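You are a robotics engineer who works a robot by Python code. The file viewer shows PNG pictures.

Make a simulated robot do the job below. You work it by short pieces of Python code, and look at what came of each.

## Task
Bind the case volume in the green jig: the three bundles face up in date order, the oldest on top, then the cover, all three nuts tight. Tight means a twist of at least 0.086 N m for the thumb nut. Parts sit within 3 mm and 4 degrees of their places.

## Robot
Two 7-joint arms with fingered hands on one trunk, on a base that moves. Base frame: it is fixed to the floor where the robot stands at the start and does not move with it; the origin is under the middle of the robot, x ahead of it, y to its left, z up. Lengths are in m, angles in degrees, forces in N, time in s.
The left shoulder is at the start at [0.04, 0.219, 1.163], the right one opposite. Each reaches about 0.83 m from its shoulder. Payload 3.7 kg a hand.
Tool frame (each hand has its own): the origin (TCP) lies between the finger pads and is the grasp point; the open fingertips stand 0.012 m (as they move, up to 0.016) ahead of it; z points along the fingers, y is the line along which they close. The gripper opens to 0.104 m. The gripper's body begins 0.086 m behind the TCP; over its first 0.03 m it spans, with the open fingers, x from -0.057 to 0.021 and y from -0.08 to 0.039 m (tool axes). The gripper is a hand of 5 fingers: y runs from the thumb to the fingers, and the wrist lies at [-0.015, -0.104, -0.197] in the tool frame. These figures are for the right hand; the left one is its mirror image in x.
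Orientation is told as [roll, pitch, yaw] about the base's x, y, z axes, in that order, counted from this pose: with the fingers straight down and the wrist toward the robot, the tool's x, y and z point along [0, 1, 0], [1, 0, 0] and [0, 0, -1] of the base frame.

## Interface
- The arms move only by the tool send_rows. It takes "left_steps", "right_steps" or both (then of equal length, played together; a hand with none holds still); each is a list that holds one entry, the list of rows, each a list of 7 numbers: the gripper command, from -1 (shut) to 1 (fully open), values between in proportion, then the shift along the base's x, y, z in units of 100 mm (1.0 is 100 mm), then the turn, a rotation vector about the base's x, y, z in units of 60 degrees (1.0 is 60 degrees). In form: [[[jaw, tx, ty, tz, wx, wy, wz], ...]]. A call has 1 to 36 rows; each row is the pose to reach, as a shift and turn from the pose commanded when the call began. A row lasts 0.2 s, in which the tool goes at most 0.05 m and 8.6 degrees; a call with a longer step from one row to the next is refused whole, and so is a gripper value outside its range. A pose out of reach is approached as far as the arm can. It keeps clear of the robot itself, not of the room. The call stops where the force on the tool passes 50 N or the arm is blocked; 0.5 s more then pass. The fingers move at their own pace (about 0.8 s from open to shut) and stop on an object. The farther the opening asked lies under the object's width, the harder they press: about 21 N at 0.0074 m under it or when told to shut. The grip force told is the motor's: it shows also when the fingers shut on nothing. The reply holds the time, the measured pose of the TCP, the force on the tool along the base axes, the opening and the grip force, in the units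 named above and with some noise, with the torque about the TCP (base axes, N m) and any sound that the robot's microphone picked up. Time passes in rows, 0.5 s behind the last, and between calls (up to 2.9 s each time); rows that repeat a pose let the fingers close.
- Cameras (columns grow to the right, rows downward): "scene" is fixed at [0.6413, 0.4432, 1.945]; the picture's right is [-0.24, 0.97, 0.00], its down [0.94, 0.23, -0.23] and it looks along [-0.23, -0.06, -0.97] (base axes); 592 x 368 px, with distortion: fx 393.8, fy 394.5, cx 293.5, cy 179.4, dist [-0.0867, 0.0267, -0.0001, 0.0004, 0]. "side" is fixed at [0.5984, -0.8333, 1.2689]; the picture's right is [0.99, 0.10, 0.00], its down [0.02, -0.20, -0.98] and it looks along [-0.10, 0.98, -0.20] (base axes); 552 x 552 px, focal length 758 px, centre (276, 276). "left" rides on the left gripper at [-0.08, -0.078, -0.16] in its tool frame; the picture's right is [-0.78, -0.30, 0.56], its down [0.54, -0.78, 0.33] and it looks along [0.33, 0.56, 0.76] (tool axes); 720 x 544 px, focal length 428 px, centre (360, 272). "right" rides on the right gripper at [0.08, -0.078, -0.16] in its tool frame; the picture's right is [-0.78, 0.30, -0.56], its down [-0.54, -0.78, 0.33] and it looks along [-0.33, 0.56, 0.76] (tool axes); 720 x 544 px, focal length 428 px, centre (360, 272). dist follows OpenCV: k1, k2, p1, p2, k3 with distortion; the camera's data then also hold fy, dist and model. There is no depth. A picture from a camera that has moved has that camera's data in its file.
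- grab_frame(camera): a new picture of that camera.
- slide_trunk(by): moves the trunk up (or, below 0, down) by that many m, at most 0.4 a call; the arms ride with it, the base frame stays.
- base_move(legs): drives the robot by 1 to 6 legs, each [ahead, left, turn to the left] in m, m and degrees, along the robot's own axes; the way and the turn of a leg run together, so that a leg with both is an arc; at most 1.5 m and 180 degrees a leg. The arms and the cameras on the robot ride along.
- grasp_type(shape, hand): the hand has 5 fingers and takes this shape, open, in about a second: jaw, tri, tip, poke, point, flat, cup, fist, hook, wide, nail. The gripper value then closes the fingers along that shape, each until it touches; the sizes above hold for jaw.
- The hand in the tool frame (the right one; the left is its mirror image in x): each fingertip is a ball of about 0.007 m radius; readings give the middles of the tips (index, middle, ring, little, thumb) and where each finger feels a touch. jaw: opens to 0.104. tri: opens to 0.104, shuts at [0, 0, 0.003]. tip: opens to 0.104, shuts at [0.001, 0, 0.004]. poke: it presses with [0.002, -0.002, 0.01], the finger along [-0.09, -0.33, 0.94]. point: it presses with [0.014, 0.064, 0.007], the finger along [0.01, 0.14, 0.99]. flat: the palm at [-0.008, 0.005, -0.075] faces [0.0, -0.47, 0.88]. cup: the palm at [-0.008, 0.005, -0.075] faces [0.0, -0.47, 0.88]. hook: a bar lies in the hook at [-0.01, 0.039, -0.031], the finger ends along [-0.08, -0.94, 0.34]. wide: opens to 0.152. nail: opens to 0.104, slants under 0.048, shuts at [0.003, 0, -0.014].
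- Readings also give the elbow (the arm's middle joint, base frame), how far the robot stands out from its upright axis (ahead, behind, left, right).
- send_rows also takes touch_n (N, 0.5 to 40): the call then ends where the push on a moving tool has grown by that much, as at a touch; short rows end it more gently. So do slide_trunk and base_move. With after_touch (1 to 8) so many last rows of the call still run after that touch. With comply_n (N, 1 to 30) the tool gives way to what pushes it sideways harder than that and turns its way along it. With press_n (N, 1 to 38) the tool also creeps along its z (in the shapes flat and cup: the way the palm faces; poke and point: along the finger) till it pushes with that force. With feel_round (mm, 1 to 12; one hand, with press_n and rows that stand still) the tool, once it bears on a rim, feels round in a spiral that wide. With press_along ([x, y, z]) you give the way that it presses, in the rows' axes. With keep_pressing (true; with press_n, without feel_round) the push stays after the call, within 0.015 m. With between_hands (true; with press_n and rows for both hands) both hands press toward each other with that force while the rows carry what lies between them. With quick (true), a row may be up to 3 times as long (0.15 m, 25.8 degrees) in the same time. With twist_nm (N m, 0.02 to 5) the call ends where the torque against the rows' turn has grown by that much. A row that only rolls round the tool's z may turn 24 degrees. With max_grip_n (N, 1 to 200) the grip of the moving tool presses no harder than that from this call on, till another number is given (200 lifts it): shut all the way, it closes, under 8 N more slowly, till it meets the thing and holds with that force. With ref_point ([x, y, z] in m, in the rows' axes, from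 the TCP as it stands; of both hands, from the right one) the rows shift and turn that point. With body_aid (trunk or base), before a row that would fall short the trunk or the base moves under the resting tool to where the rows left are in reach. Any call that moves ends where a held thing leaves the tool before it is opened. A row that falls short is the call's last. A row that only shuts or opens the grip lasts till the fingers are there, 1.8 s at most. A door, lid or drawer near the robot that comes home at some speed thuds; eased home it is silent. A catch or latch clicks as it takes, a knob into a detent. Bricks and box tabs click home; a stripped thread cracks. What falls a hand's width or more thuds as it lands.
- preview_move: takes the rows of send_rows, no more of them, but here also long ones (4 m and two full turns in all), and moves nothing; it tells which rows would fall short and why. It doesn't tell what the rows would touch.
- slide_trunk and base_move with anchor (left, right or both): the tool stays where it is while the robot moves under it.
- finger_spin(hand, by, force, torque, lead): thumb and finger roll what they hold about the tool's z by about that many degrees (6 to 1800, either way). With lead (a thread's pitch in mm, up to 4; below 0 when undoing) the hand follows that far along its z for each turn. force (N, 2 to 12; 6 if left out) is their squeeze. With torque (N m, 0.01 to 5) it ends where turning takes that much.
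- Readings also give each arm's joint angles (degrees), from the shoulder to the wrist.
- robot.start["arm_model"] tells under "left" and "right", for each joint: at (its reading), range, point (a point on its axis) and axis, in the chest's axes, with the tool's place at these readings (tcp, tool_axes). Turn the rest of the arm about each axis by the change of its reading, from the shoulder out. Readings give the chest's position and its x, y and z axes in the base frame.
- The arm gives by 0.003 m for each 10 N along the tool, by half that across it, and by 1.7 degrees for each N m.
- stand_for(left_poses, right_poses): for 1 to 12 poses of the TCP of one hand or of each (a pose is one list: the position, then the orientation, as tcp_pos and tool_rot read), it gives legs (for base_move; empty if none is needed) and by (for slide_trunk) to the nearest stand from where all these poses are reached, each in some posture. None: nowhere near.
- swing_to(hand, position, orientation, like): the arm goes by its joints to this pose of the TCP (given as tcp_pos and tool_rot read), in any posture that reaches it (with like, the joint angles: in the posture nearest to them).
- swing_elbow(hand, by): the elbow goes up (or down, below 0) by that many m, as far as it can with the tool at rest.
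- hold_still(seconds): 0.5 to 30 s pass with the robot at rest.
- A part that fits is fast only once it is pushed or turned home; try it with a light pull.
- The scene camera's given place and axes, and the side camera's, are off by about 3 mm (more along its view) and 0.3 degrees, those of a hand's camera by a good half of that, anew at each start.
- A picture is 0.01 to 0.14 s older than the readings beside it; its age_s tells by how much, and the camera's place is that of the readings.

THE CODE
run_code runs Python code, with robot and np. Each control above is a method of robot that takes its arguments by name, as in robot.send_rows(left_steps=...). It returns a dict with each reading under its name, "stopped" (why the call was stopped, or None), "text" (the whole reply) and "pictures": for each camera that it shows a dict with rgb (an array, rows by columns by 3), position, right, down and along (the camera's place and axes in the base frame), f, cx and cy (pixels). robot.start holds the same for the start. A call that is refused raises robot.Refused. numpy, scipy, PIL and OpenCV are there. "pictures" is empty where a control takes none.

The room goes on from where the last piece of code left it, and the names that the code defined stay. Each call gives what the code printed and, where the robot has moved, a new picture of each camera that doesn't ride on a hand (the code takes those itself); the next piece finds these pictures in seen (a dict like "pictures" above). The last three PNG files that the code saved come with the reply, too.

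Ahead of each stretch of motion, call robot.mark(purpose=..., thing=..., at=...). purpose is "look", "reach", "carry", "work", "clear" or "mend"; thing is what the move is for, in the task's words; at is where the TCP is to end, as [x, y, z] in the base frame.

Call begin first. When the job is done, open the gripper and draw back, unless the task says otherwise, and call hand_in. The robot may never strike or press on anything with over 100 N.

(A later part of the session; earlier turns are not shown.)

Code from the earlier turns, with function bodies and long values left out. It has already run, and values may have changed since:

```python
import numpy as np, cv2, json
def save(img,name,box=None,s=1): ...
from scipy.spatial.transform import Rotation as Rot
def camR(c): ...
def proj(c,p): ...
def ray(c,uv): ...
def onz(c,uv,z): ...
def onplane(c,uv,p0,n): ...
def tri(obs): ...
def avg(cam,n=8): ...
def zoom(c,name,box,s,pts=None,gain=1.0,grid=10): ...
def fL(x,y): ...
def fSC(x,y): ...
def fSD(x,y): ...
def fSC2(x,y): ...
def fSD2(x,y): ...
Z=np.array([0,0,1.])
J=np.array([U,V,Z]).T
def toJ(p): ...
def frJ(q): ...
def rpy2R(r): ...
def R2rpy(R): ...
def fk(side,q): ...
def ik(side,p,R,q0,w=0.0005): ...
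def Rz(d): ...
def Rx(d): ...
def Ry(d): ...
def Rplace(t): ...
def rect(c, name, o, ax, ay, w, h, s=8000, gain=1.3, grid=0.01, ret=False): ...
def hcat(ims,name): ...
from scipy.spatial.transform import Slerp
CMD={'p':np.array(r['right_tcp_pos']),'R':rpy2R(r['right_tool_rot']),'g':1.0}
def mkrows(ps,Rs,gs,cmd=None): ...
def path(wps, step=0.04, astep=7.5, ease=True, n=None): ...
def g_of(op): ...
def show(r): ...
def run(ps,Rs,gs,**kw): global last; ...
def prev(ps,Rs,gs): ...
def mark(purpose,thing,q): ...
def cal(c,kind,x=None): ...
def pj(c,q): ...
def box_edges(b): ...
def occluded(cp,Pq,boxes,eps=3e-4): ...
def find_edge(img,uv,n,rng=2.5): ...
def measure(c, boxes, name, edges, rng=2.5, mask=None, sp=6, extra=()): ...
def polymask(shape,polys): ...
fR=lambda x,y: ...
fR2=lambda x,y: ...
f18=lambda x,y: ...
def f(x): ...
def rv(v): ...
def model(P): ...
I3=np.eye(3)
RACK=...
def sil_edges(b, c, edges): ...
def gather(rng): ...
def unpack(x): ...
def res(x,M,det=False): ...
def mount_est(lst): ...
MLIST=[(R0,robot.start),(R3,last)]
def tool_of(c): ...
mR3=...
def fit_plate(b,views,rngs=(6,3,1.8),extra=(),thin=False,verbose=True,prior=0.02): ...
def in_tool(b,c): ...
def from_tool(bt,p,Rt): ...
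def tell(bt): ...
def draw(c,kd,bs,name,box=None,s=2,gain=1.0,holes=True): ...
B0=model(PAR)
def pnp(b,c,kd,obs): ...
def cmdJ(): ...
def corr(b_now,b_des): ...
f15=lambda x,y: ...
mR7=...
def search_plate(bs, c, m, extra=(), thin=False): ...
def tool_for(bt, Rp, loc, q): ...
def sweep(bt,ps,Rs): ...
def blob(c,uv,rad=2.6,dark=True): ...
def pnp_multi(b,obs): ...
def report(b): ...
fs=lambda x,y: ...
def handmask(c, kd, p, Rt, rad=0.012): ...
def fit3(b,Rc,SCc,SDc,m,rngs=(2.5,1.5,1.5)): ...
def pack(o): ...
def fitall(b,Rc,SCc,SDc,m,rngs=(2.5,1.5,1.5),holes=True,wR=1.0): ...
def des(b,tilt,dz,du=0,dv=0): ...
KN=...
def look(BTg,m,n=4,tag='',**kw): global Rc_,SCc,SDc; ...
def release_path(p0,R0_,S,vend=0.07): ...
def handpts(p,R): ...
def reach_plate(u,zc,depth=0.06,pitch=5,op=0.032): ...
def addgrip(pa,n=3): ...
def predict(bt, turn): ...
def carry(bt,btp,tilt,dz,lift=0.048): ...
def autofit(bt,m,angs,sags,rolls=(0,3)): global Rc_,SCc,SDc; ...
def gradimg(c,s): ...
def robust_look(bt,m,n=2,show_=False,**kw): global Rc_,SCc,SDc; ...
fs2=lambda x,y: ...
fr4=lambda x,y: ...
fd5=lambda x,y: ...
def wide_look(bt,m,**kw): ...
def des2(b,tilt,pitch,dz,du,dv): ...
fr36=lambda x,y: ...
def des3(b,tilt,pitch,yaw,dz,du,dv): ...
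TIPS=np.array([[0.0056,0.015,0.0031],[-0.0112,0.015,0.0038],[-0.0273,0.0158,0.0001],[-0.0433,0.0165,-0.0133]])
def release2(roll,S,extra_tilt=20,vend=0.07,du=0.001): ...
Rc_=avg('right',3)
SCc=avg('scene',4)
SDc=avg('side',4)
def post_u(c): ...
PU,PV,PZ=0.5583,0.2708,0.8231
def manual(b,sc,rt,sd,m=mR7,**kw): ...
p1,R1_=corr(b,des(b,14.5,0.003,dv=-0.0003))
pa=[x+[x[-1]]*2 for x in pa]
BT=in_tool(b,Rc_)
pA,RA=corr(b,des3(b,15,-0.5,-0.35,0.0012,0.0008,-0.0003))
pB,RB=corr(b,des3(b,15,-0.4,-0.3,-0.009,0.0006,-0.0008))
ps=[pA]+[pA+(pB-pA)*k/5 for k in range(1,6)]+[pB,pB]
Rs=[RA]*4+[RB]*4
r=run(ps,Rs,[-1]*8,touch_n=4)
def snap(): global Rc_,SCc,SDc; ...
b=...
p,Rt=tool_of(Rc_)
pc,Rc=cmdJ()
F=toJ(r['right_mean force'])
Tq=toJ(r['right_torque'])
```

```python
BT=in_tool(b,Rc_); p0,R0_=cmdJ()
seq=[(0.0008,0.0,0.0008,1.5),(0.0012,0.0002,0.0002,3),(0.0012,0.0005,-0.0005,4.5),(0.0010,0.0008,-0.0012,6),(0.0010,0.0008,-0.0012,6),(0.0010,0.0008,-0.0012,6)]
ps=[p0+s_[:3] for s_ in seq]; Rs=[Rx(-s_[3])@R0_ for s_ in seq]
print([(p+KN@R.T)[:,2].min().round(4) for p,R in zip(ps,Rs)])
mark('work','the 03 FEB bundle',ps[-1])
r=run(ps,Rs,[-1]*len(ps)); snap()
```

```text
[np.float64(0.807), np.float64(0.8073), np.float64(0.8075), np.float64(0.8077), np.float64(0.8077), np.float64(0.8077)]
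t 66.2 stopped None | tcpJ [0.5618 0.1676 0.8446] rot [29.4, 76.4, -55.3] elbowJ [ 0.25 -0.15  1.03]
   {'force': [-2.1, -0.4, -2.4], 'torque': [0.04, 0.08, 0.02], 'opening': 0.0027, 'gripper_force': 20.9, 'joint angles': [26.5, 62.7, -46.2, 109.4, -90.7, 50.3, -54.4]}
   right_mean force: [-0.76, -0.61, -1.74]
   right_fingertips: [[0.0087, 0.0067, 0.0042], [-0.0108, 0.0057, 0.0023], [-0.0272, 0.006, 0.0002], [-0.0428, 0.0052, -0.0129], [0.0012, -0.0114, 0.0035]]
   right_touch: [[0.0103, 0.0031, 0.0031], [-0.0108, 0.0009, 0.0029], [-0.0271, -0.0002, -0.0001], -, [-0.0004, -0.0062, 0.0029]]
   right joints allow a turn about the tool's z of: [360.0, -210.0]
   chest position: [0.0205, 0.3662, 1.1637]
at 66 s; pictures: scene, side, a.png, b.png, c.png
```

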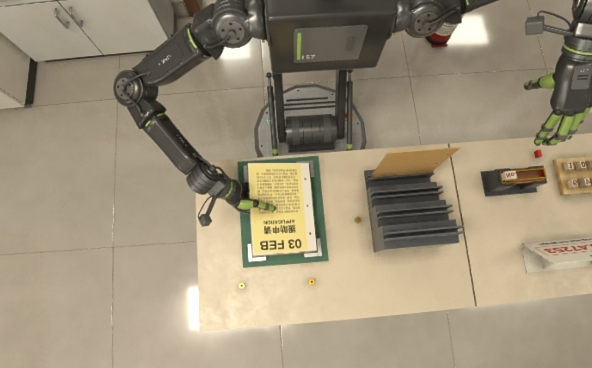

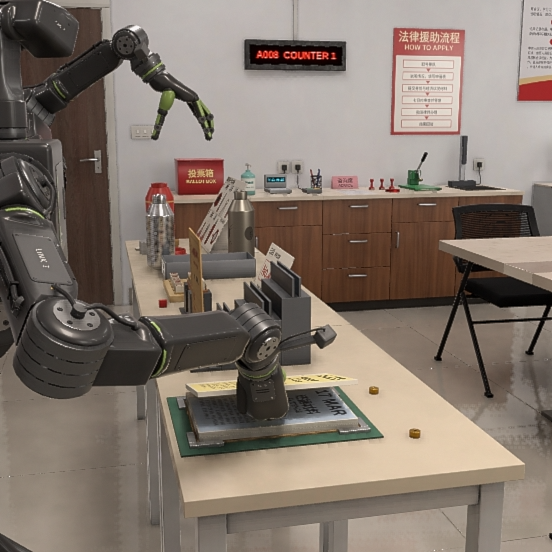

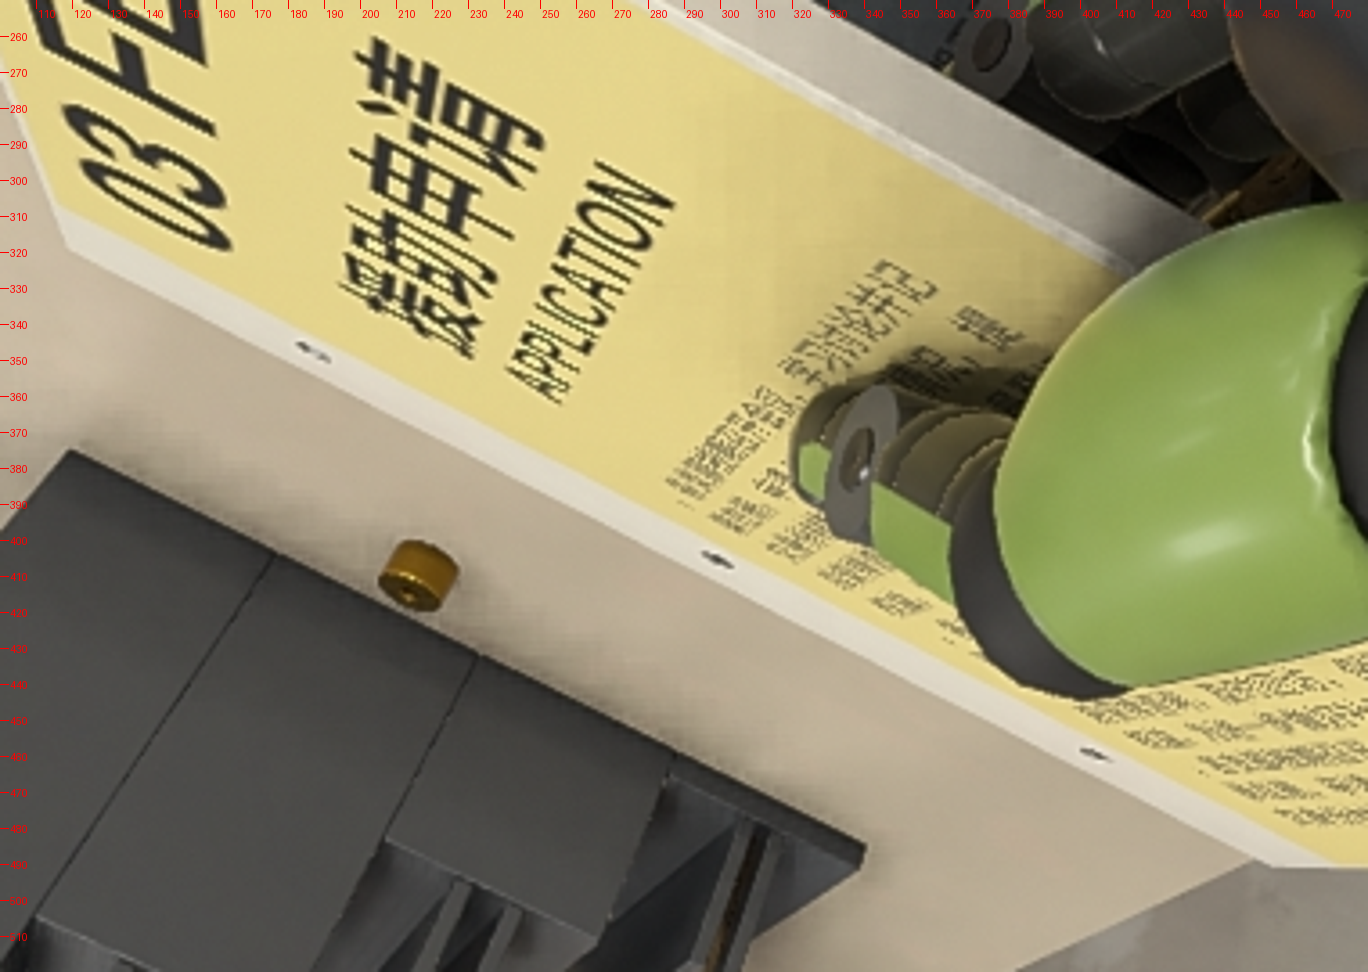

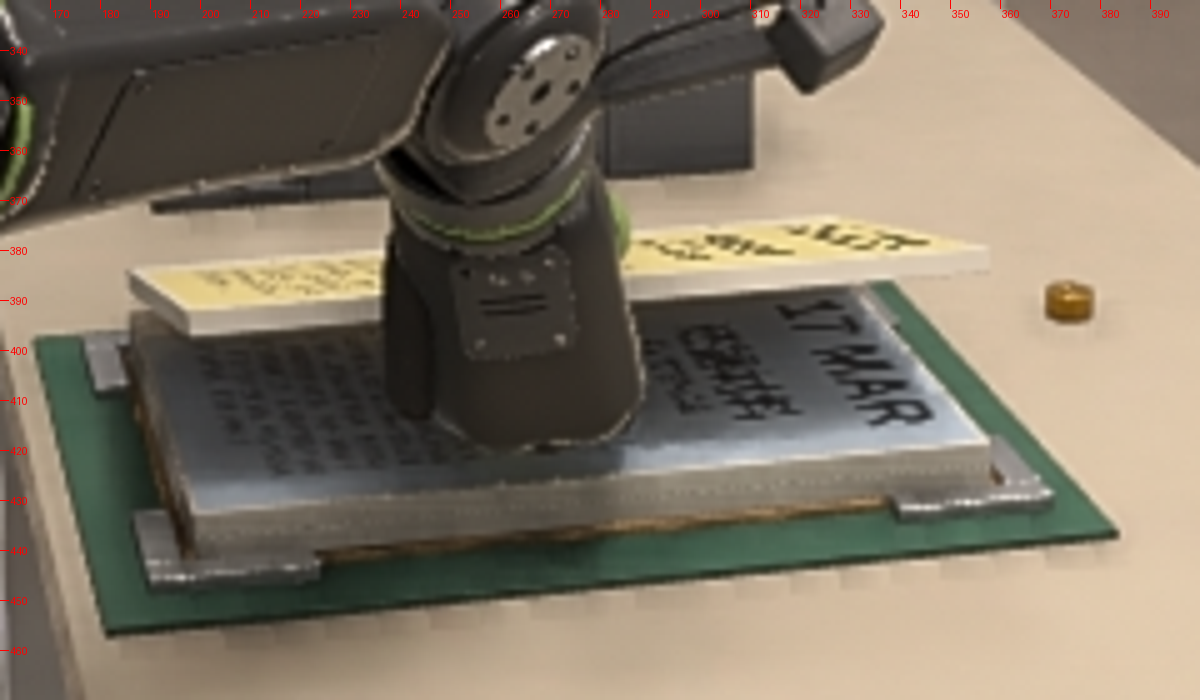

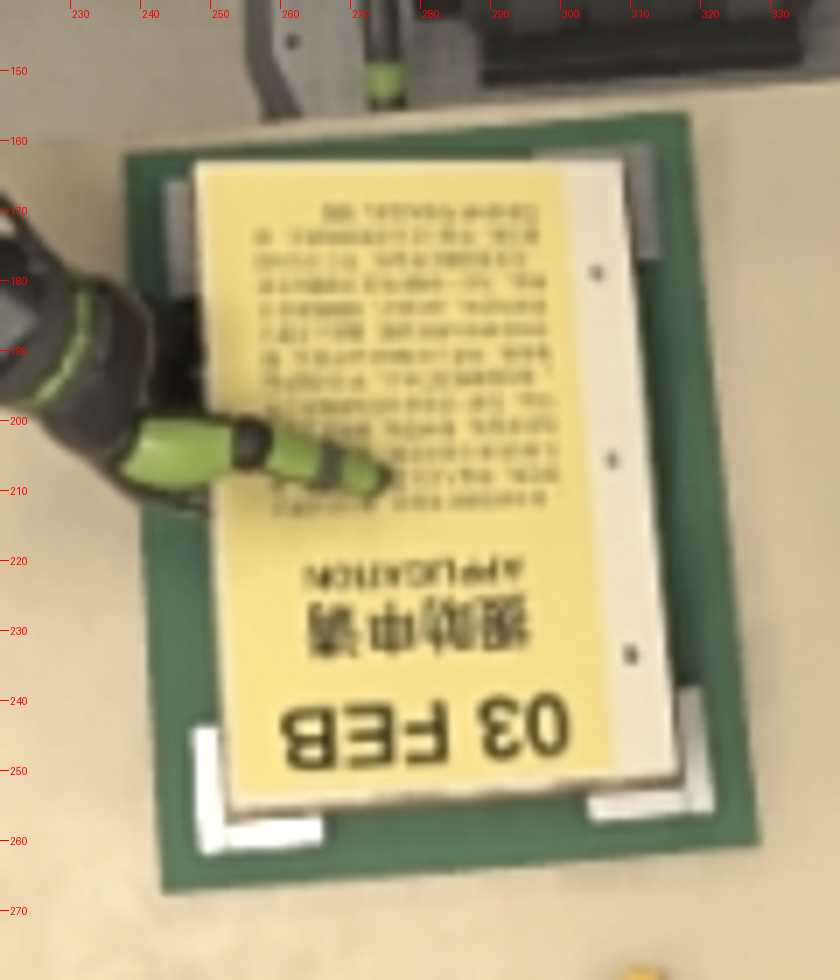

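```python
b=manual(b,[(597,273),(612,460),(631,654)],[([x,0.076,0.004],fr36(*u)) for x,u in [(0.08,(313,351)),(0,(716,559)),(-0.08,(1095,754))]],[([-0.1285,-0.091,-0.004],(189,334)),([0.1285,-0.091,0.004],(990,247))],holes=False)
p0,R0_=cmdJ(); n=Rx(-15)@Z
for a in (0,3,5,7,9): print(a,((TIPS@(Ry(a)@R0_).T)@n*1000).round(1),(p0+(KN+[0,0.004,0])@(Ry(a)@R0_).T)[:,2].min())
draw(SDc,'side',[b],'b.png',box=(160,330,400,470),s=5)
```

```text
pnp res [-0.  -0.1  0.2  0.   0.1 -0.1 -0.2 -0.2  0.  -0.1  0.1  0.1  0.1  0.1 -0.3 -0.1]
res R,S,D,M [(167, 0.12), (96, 0.27), (53, 0.14), (74, 0.05)] holes [] dcam [-0.1 -1.3 -0.3 -0.7 -0.1 -1. ]
plate rpy [-15.13   0.07  -0.07]
  hole bottom - post tip (mm) [ 0.1 -1.2 -8.2]
  hole bottom - post tip (mm) [ 0.1 -1.3 -8.3]
  hole bottom - post tip (mm) [ 0.1 -1.4 -8.4]
plate in tool: centre [-0.0116 -0.0013  0.0287] turn [ -2.59 -13.58   3.42]
0 [-14.4 -15.5 -17.4 -19.8] 0.8038309133655425
3 [-14.8 -15.  -16.1 -17.6] 0.8046401282260599
5 [-15.  -14.6 -15.2 -16. ] 0.8052393610959028
7 [-15.2 -14.3 -14.3 -14.5] 0.8058855557123715
9 [-15.4 -13.9 -13.4 -12.9] 0.8065779247868646
at 66 s; pictures: b.png
```

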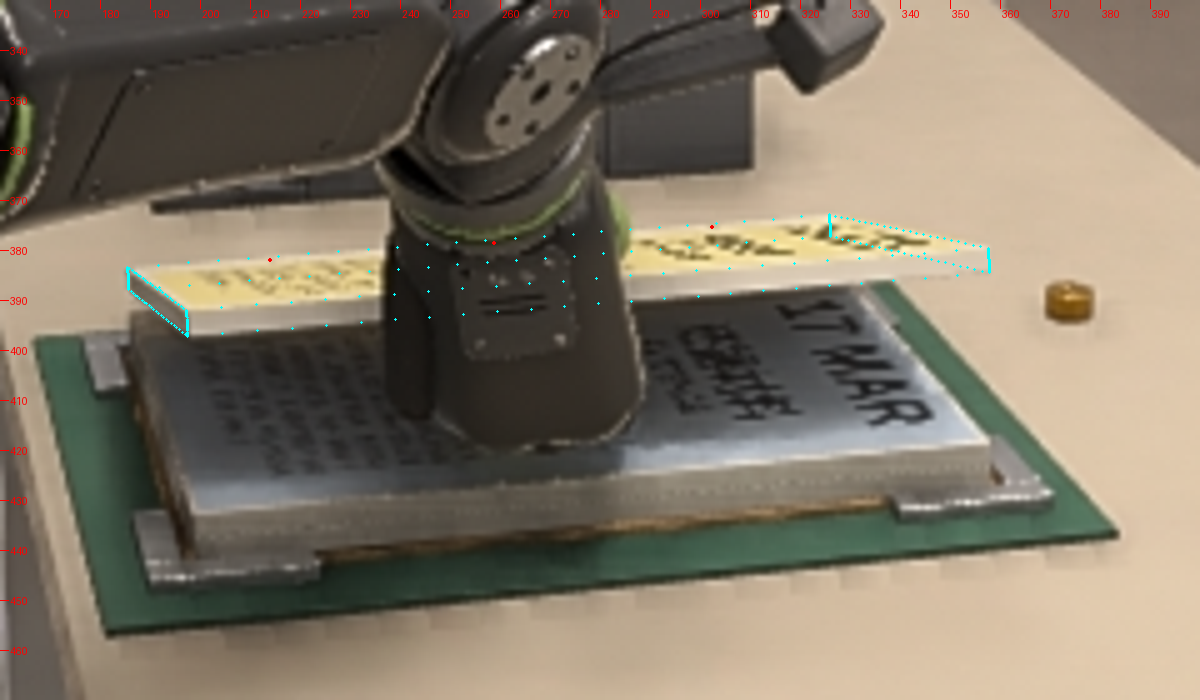

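```python
def release3(roll,S,rise,extra_tilt=20,vend=0.07,op=0.016,dip=0.013,vmid=None):
    p0,R0_=cmdJ(); Rl=Ry(roll)@R0_; g=g_of(op)
    pre=[[p0+[0,0,rise*0.6],p0+[0,-0.001,rise]],[Ry(roll*0.5)@R0_,Rl],[g_of(op-0.006),g]]
    sv=dict(CMD); CMD.update(p=frJ(pre[0][-1]),R=J@Rl,g=g); z=p0[2]+rise
    wp=[(np.array([p0[0],0.6*p0[1]+0.4*0.114,z-0.001]),Rx(-0.2*extra_tilt)@Rl,g),(np.array([p0[0],0.114,z-0.5*dip]),Rx(-0.65*extra_tilt)@Rl,g),(np.array([p0[0],0.09,z-dip-0.003]),Rx(-extra_tilt)@Rl,g),(np.array([p0[0],vend,z-dip-0.002]),Rx(-extra_tilt)@Rl,g)]
    pa=path(wp,step=0.012,astep=5); CMD.update(sv)
    pa=[pre[i]+pa[i] for i in range(3)]
    KO=KN+[0,0.003,0]
    for p,R in zip(pa[0],pa[1]):
        K=p+KO@R.T; clear=np.where(K[:,1]>0.092,K[:,2]-S,K[:,2]-0.787).min(); print(p.round(3),'clearance',round(clear*1000,1))
    return pa
pa=release3(4,0.8065,0.003,extra_tilt=20)
mark('clear','the 03 FEB bundle',pa[0][-1])
r=run(*pa)
Rc_=avg('right',3); SCc=avg('scene',4); SDc=avg('side',4); Rpost3=Rc_
bflat=(np.array([PU,PV-0.076,0.8065]),I3,B0['pink'][2])
draw(Rc_,'right',[bflat],'a.png',s=1.5); draw(SDc,'side',[bflat],'b.png',box=(160,330,400,470),s=5); draw(SCc,'scene',[bflat],'c.png',box=(220,140,340,280),s=7)
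```

```text
[0.566 0.167 0.846] clearance 0.6
[0.566 0.166 0.847] clearance 2.4
[0.566 0.159 0.847] clearance 3.1
[0.566 0.148 0.846] clearance 3.9
[0.566 0.137 0.845] clearance 4.8
[0.566 0.125 0.843] clearance 24.7
[0.566 0.114 0.84 ] clearance 24.5
[0.566 0.104 0.836] clearance 22.3
[0.566 0.093 0.831] clearance 20.2
[0.566 0.082 0.831] clearance 20.7
[0.566 0.074 0.831] clearance 21.1
[0.566 0.07  0.832] clearance 21.6
t 68.9 stopped None | tcpJ [0.5653 0.0707 0.833 ] rot [12.9, 57.1, -71.4] elbowJ [ 0.25 -0.17  1.07]
   {'force': [0.1, -0.2, -0.8], 'torque': [-0.02, -0.01, 0.02], 'opening': 0.0152, 'gripper_force': 0.1, 'joint angles': [33.3, 69.0, -48.2, 107.9, -99.2, 64.7, -51.2]}
   right_fingertips: [[0.0065, 0.0144, 0.0042], [-0.0107, 0.0154, 0.0033], [-0.0269, 0.0161, 0.0011], [-0.0418, 0.019, -0.0133], [0.0, -0.0152, 0.0028]]
   right joints allow a turn about the tool's z of: [360.0, -210.0]
   chest position: [0.0207, 0.3662, 1.1637]
at 69 s; pictures: scene, side, a.png, b.png, c.png
```

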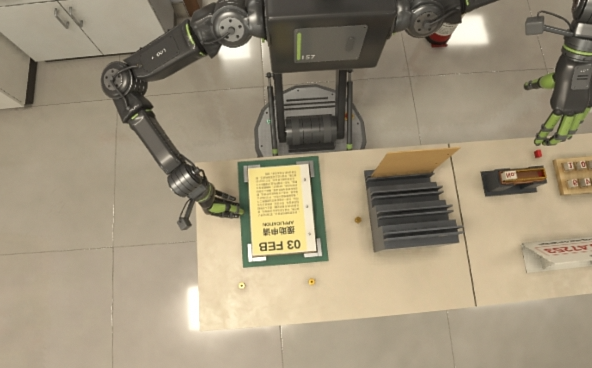

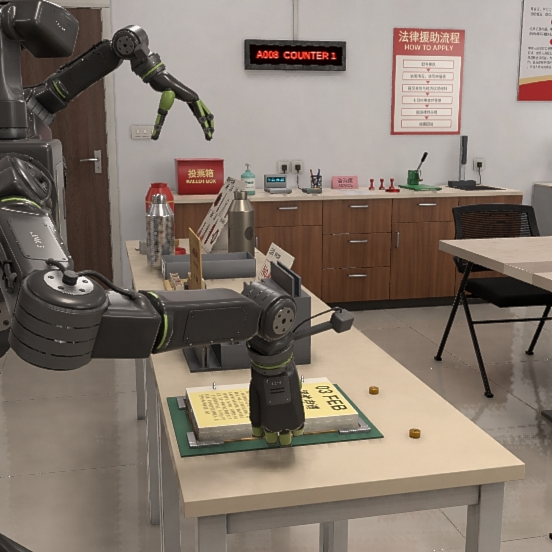

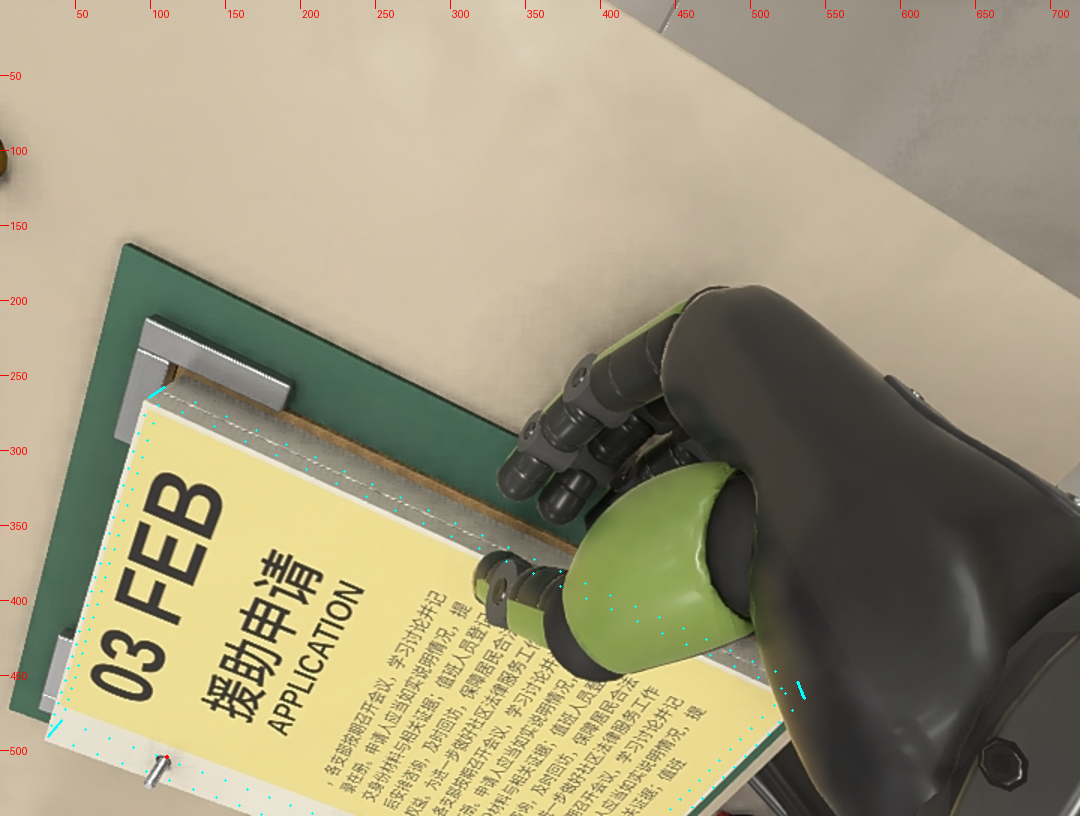

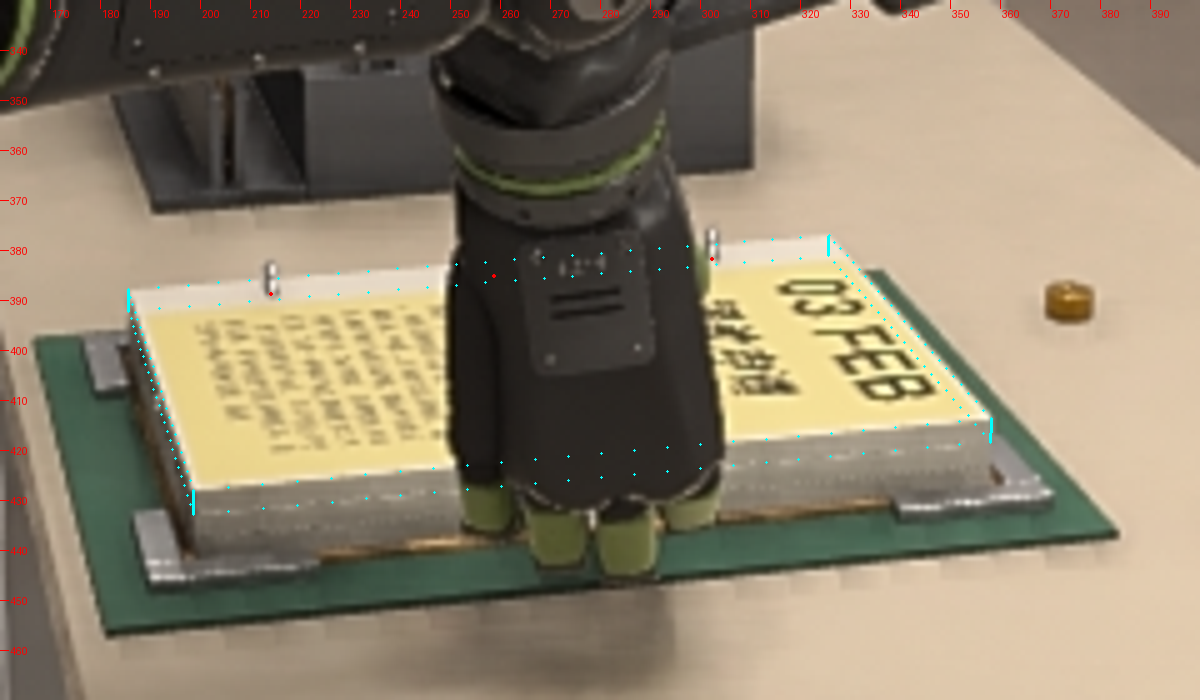

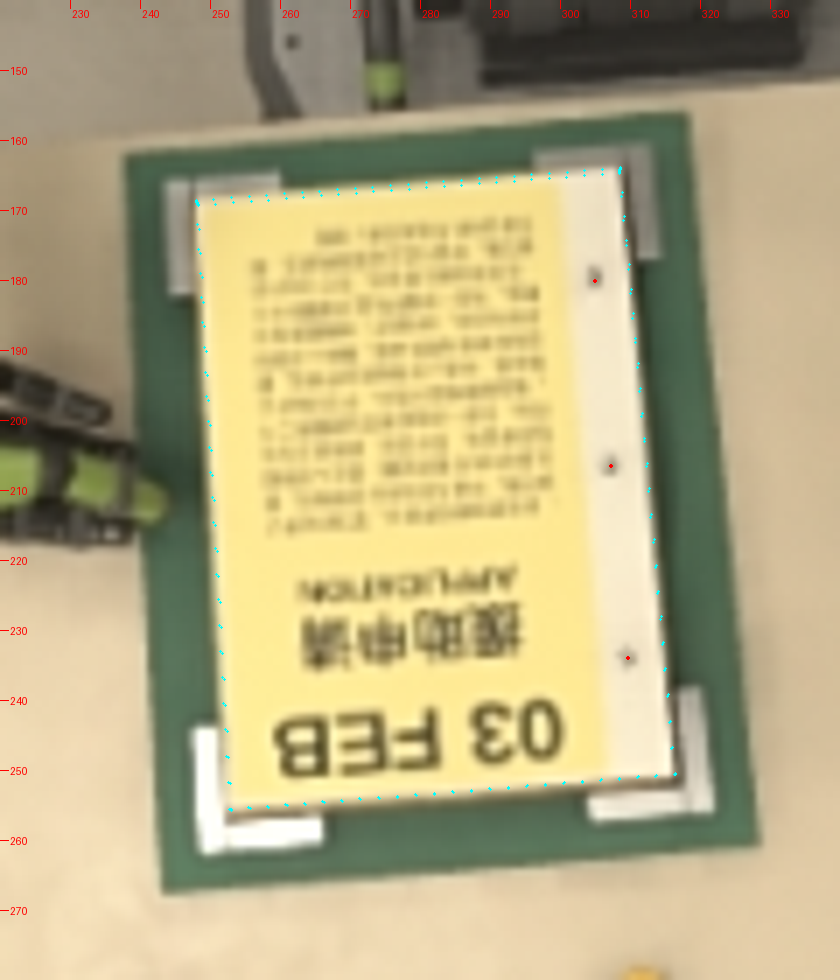

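```python
pa=reach_plate(0.4875,0.916,depth=0.042,pitch=3,op=0.03)
for p,R in zip(pa[0],pa[1]):
    H=handpts(p,R); print(p.round(3),'vmax',H[:,1].max().round(3),'zmin',H[:,2].min().round(3))
prev(*pa)
```

```text
[0.563 0.075 0.849] vmax 0.098 zmin 0.809
[0.558 0.085 0.877] vmax 0.109 zmin 0.83
[0.553 0.099 0.893] vmax 0.123 zmin 0.841
[0.547 0.116 0.903] vmax 0.14 zmin 0.846
[0.54  0.137 0.912] vmax 0.16 zmin 0.851
[0.533 0.161 0.919] vmax 0.184 zmin 0.856
[0.526 0.188 0.925] vmax 0.209 zmin 0.859
[0.519 0.216 0.928] vmax 0.236 zmin 0.862
[0.512 0.246 0.93 ] vmax 0.264 zmin 0.863
[0.505 0.277 0.929] vmax 0.294 zmin 0.862
[0.498 0.313 0.925] vmax 0.328 zmin 0.86
[0.491 0.351 0.921] vmax 0.363 zmin 0.856
[0.488 0.389 0.918] vmax 0.399 zmin 0.855
[0.488 0.427 0.918] vmax 0.437 zmin 0.856
[0.488 0.466 0.919] vmax 0.475 zmin 0.857
[0.488 0.493 0.92 ] vmax 0.502 zmin 0.858
[0.488 0.506 0.921] vmax 0.516 zmin 0.859
every row is in reach
right fingertips at the last pose, as now bent (base frame): [[0.313, 0.643, 0.927], [0.313, 0.644, 0.91], [0.315, 0.642, 0.894], [0.321, 0.63, 0.879], [0.284, 0.632, 0.921]]
at 69 s; pictures: scene, side
```

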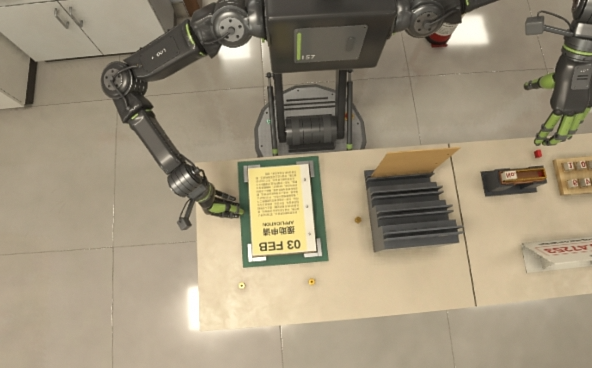

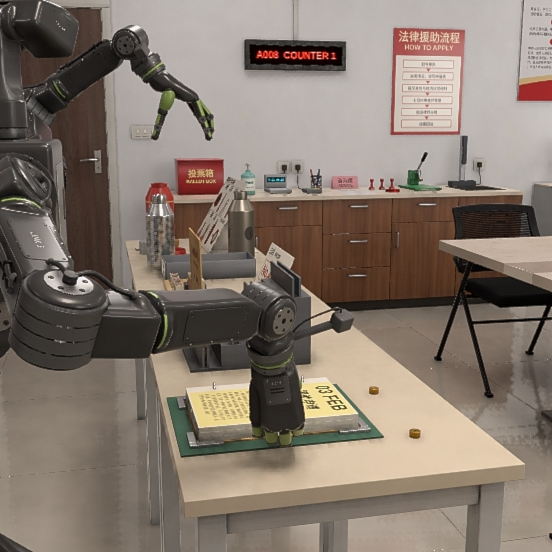

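```python
mark('reach','the cover',pa[0][-1])
r=run(*addgrip(pa,2))
Rg_=avg('right',3); SCg=avg('scene',6); SDg=avg('side',6); MLIST.append((Rg_,r))
bb=B0['cov']; bb=(bb[0],bb[1],np.array([0.1285,0.091,0.0015]))
bg=search_plate([(bb[0]+[d,0,0],rv([0,d/0.12,0])@bb[1],bb[2]) for d in (0,-0.0015,0.003,0.0015)],Rg_,mR3,RACK); BT=in_tool(bg,Rg_); tell(BT)
draw(Rg_,'right',[bg],'a.png',s=1.8)
print('posts du now',post_u(SDg))
```

```text
t 74.8 stopped None | tcpJ [0.4858 0.5073 0.9203] rot [93.2, -0.2, 18.3] elbowJ [0.18 0.1  0.85]
   {'force': [2.4, 1.4, 0.5], 'torque': [0.08, -0.14, -0.04], 'opening': 0.0, 'gripper_force': 21.0, 'joint angles': [-0.9, 6.5, -46.3, 109.0, -147.4, 12.3, -116.1]}
   right_mean force: [3.21, 1.64, 1.32]
   right_fingertips: [[0.0022, 0.0035, 0.0033], [-0.01, 0.0045, 0.0031], [-0.0265, 0.0057, 0.001], [-0.0432, 0.007, -0.0116], [-0.0006, -0.0083, 0.0016]]
   right_touch: [[0.0018, 0.0004, 0.0047], [-0.0094, 0.0008, 0.0044], [-0.0275, 0.0011, -0.0001], [-0.0425, 0.0015, -0.0118], [-0.0017, -0.004, 0.0017]]
   right joints allow a turn about the tool's z of: [30.0, -120.0]
   chest position: [0.0195, 0.3673, 1.163]
inliers (np.int64(176), 220)
plate in tool: centre [-0.0054  0.0014  0.0577] turn [ 1.45 -3.91 -1.84]
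posts du now [-0.1009 -0.1409  0.1545]
at 75 s; pictures: scene, side, a.png
```

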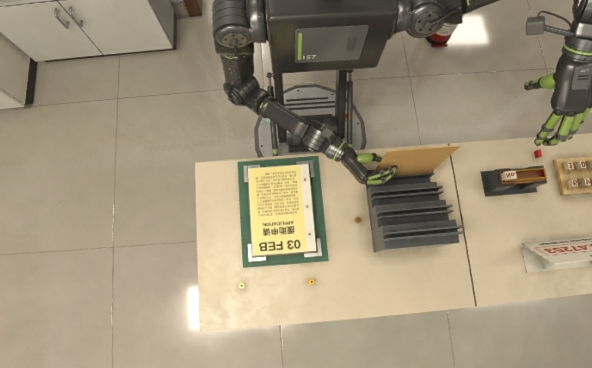

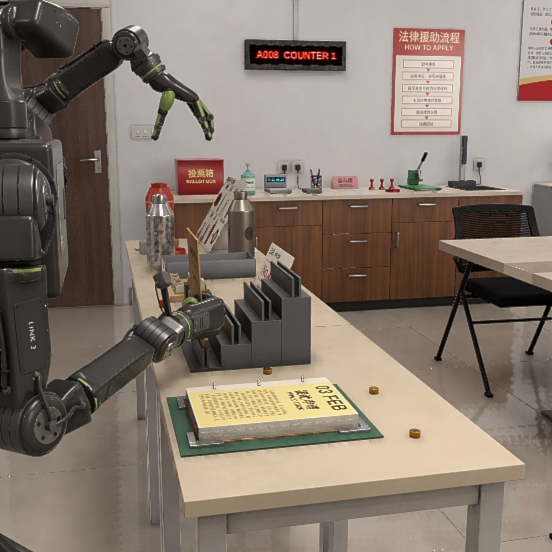

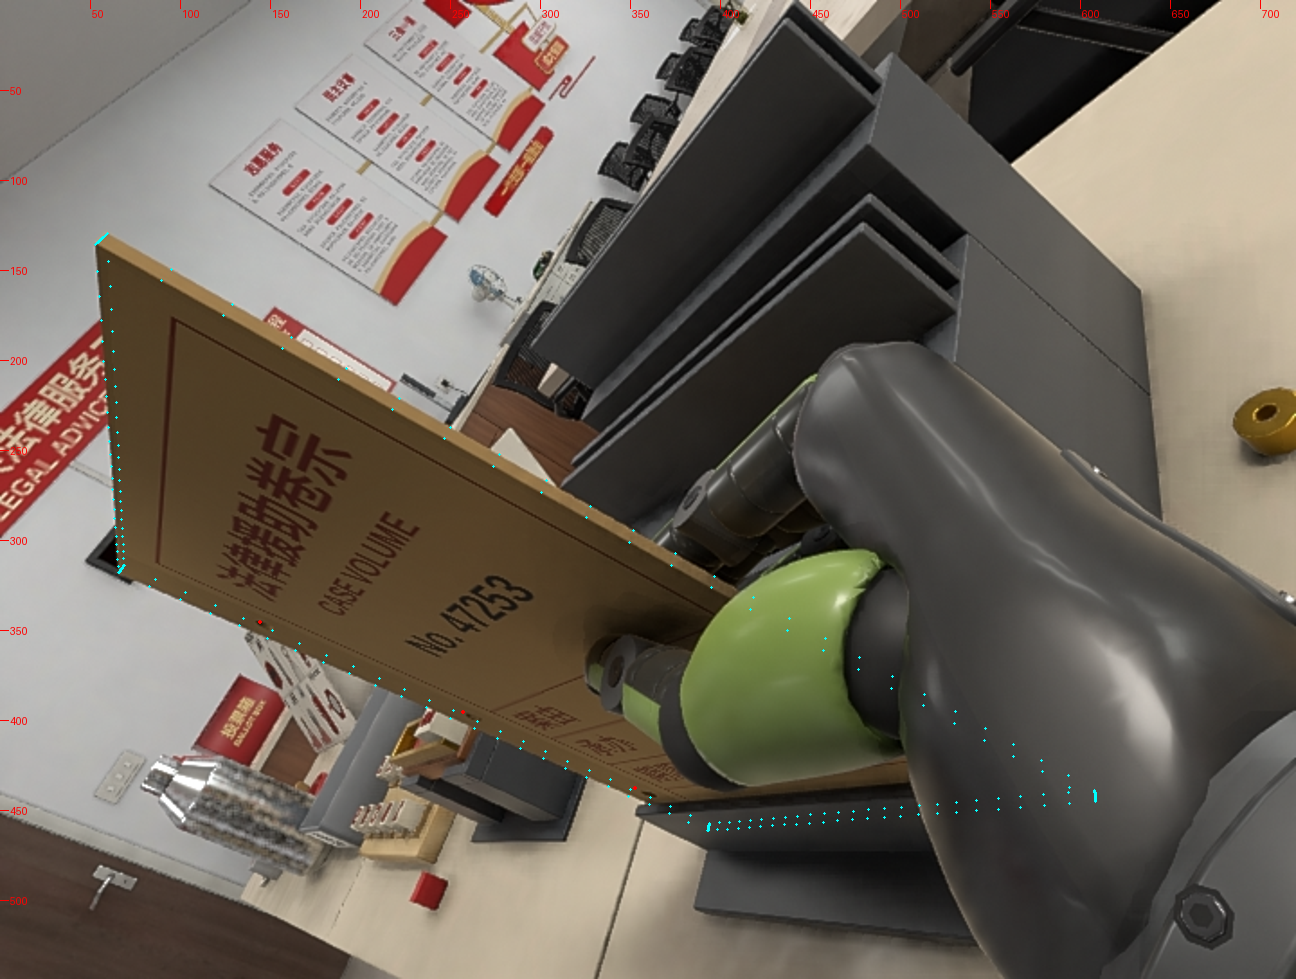

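```python
BT=in_tool(bb,Rg_); BT=(np.array([BT[0][0],-0.0015,BT[0][2]]),BT[1],BT[2]); tell(BT)
BTp=predict(BT,[-4,-6,2])
p0,R0_=cmdJ()
w1=(p0+[0.002,-0.015,0.05],R0_,-1); w2=(np.array([0.492,0.40,0.99]),R0_,-1); w3=(np.array([0.505,0.30,1.005]),R0_,-1)
w5=tool_for(BTp,Rx(-17),[0,0.076,-0.0015],[PU,PV,PZ+0.016])+(-1,)
w4=(np.array([0.55,0.195,0.965]),Slerp([0,1],Rot.from_matrix([w3[1],w5[1]]))(0.6).as_matrix(),-1)
pa=path([w1,w2,w3,w4,w5],step=0.04,astep=7.5); pa=[x+[x[-1]]*2 for x in pa]
sweep(BTp,pa[0],pa[1])
t=robot.preview_move(right_steps=[mkrows(*pa)])['text']; print(t)
```

```text
plate in tool: centre [-0.0091 -0.0015  0.0463] turn [ 0.11 -3.13 -1.05]
tcp [0.488 0.503 0.942] plate u 0.477 0.502 vmax 0.647 zmin 0.8 wrist [0.384 0.308 0.917]
tcp [0.49  0.485 0.974] plate u 0.479 0.504 vmax 0.629 zmin 0.832 wrist [0.386 0.289 0.949]
tcp [0.491 0.448 0.983] plate u 0.479 0.505 vmax 0.591 zmin 0.841 wrist [0.387 0.252 0.958]
tcp [0.492 0.409 0.989] plate u 0.48 0.506 vmax 0.553 zmin 0.846 wrist [0.388 0.213 0.963]
tcp [0.494 0.371 0.995] plate u 0.483 0.508 vmax 0.515 zmin 0.853 wrist [0.39  0.175 0.97 ]
tcp [0.499 0.333 1.001] plate u 0.488 0.513 vmax 0.477 zmin 0.859 wrist [0.395 0.138 0.976]
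tcp [0.506 0.297 1.005] plate u 0.492 0.522 vmax 0.441 zmin 0.863 wrist [0.401 0.102 0.981]
tcp [0.512 0.277 1.004] plate u 0.481 0.544 vmax 0.422 zmin 0.861 wrist [0.401 0.083 0.996]
tcp [0.518 0.259 1.001] plate u 0.471 0.566 vmax 0.405 zmin 0.859 wrist [0.405 0.067 1.009]
tcp [0.525 0.244 0.996] plate u 0.462 0.588 vmax 0.39 zmin 0.857 wrist [0.41  0.054 1.021]
tcp [0.532 0.231 0.99 ] plate u 0.454 0.609 vmax 0.376 zmin 0.856 wrist [0.418 0.043 1.031]
tcp [0.539 0.219 0.983] plate u 0.447 0.628 vmax 0.364 zmin 0.856 wrist [0.427 0.034 1.041]
tcp [0.544 0.208 0.975] plate u 0.441 0.644 vmax 0.352 zmin 0.856 wrist [0.438 0.025 1.048]
tcp [0.549 0.197 0.967] plate u 0.436 0.658 vmax 0.34 zmin 0.858 wrist [0.45  0.017 1.055]
tcp [0.553 0.187 0.956] plate u 0.431 0.669 vmax 0.328 zmin 0.859 wrist [0.463 0.01  1.058]
tcp [0.557 0.177 0.941] plate u 0.428 0.677 vmax 0.317 zmin 0.856 wrist [0.477 0.003 1.055]
tcp [0.56  0.168 0.921] plate u 0.427 0.683 vmax 0.306 zmin 0.851 wrist [ 0.492 -0.003  1.048]
tcp [0.563 0.16  0.9  ] plate u 0.428 0.686 vmax 0.296 zmin 0.843 wrist [ 0.508 -0.008  1.035]
tcp [0.564 0.156 0.883] plate u 0.429 0.687 vmax 0.289 zmin 0.838 wrist [ 0.52  -0.011  1.025]
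tcp [0.565 0.153 0.875] plate u 0.43 0.687 vmax 0.286 zmin 0.835 wrist [ 0.526 -0.013  1.019]
tcp [0.565 0.153 0.875] plate u 0.43 0.687 vmax 0.286 zmin 0.835 wrist [ 0.526 -0.013  1.019]
tcp [0.565 0.153 0.875] plate u 0.43 0.687 vmax 0.286 zmin 0.835 wrist [ 0.526 -0.013  1.019]
every row is in reach
right fingertips at the last pose, as now bent (base frame): [[0.487, 0.328, 0.871], [0.475, 0.325, 0.869], [0.46, 0.317, 0.868], [0.447, 0.302, 0.869], [0.483, 0.328, 0.883]]
at 75 s; pictures: scene, side
```

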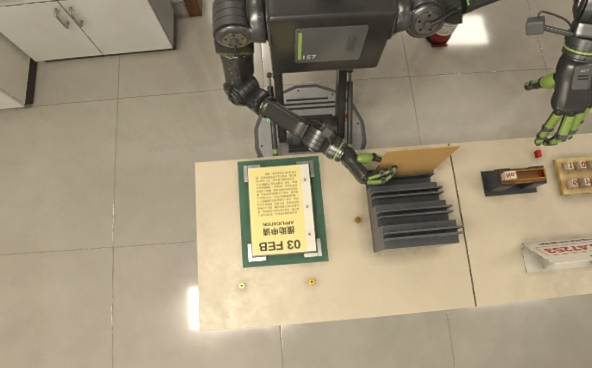

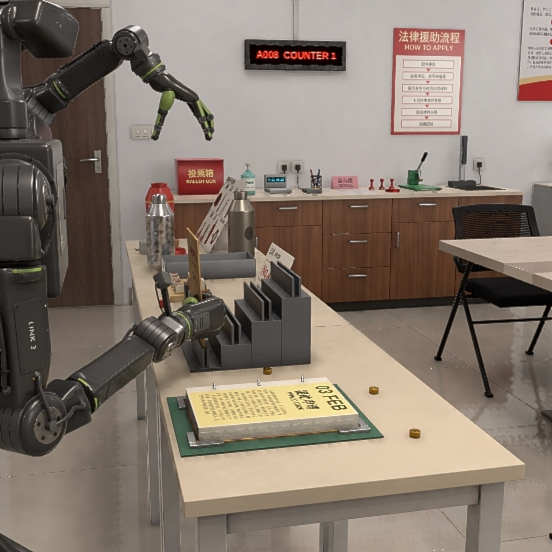

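```python
mark('carry','the cover',pa[0][-1]-[0,0,0.022])
r=run(*pa)
Rc_=avg('right',3); SCc=avg('scene',5); SDc=avg('side',4)
b=from_tool(BTp,*tool_of(Rc_))
draw(Rc_,'right',[b],'a.png',s=1.8); draw(SDc,'side',[b],'b.png',box=(160,330,400,470),s=5); draw(SCc,'scene',[b],'c.png',box=(220,140,340,280),s=7)
```

```text
t 79.6 stopped None | tcpJ [0.5647 0.1568 0.875 ] rot [14.5, 76.3, -62.4] elbowJ [ 0.26 -0.14  1.  ]
   {'force': [0.1, -0.5, -0.4], 'torque': [-0.04, -0.01, 0.0], 'opening': 0.0, 'gripper_force': 21.3, 'joint angles': [23.1, 55.5, -29.1, 105.7, -88.8, 72.1, -60.4]}
   right_mean force: [0.43, 0.1, -1.06]
   right_fingertips: [[0.0045, 0.0063, 0.0046], [-0.0108, 0.0037, 0.0038], [-0.0282, 0.0037, -0.0005], [-0.0425, 0.0007, -0.0119], [0.0001, -0.0069, 0.0021]]
   right_touch: [[0.0053, 0.0015, 0.0053], [-0.01, -0.0012, 0.0031], [-0.027, -0.0025, -0.0008], -, [-0.0016, -0.002, 0.0019]]
   right joints allow a turn about the tool's z of: [290.0, -80.0]
   chest position: [0.0211, 0.3656, 1.1627]
at 80 s; pictures: scene, side, a.png, b.png, c.png
```

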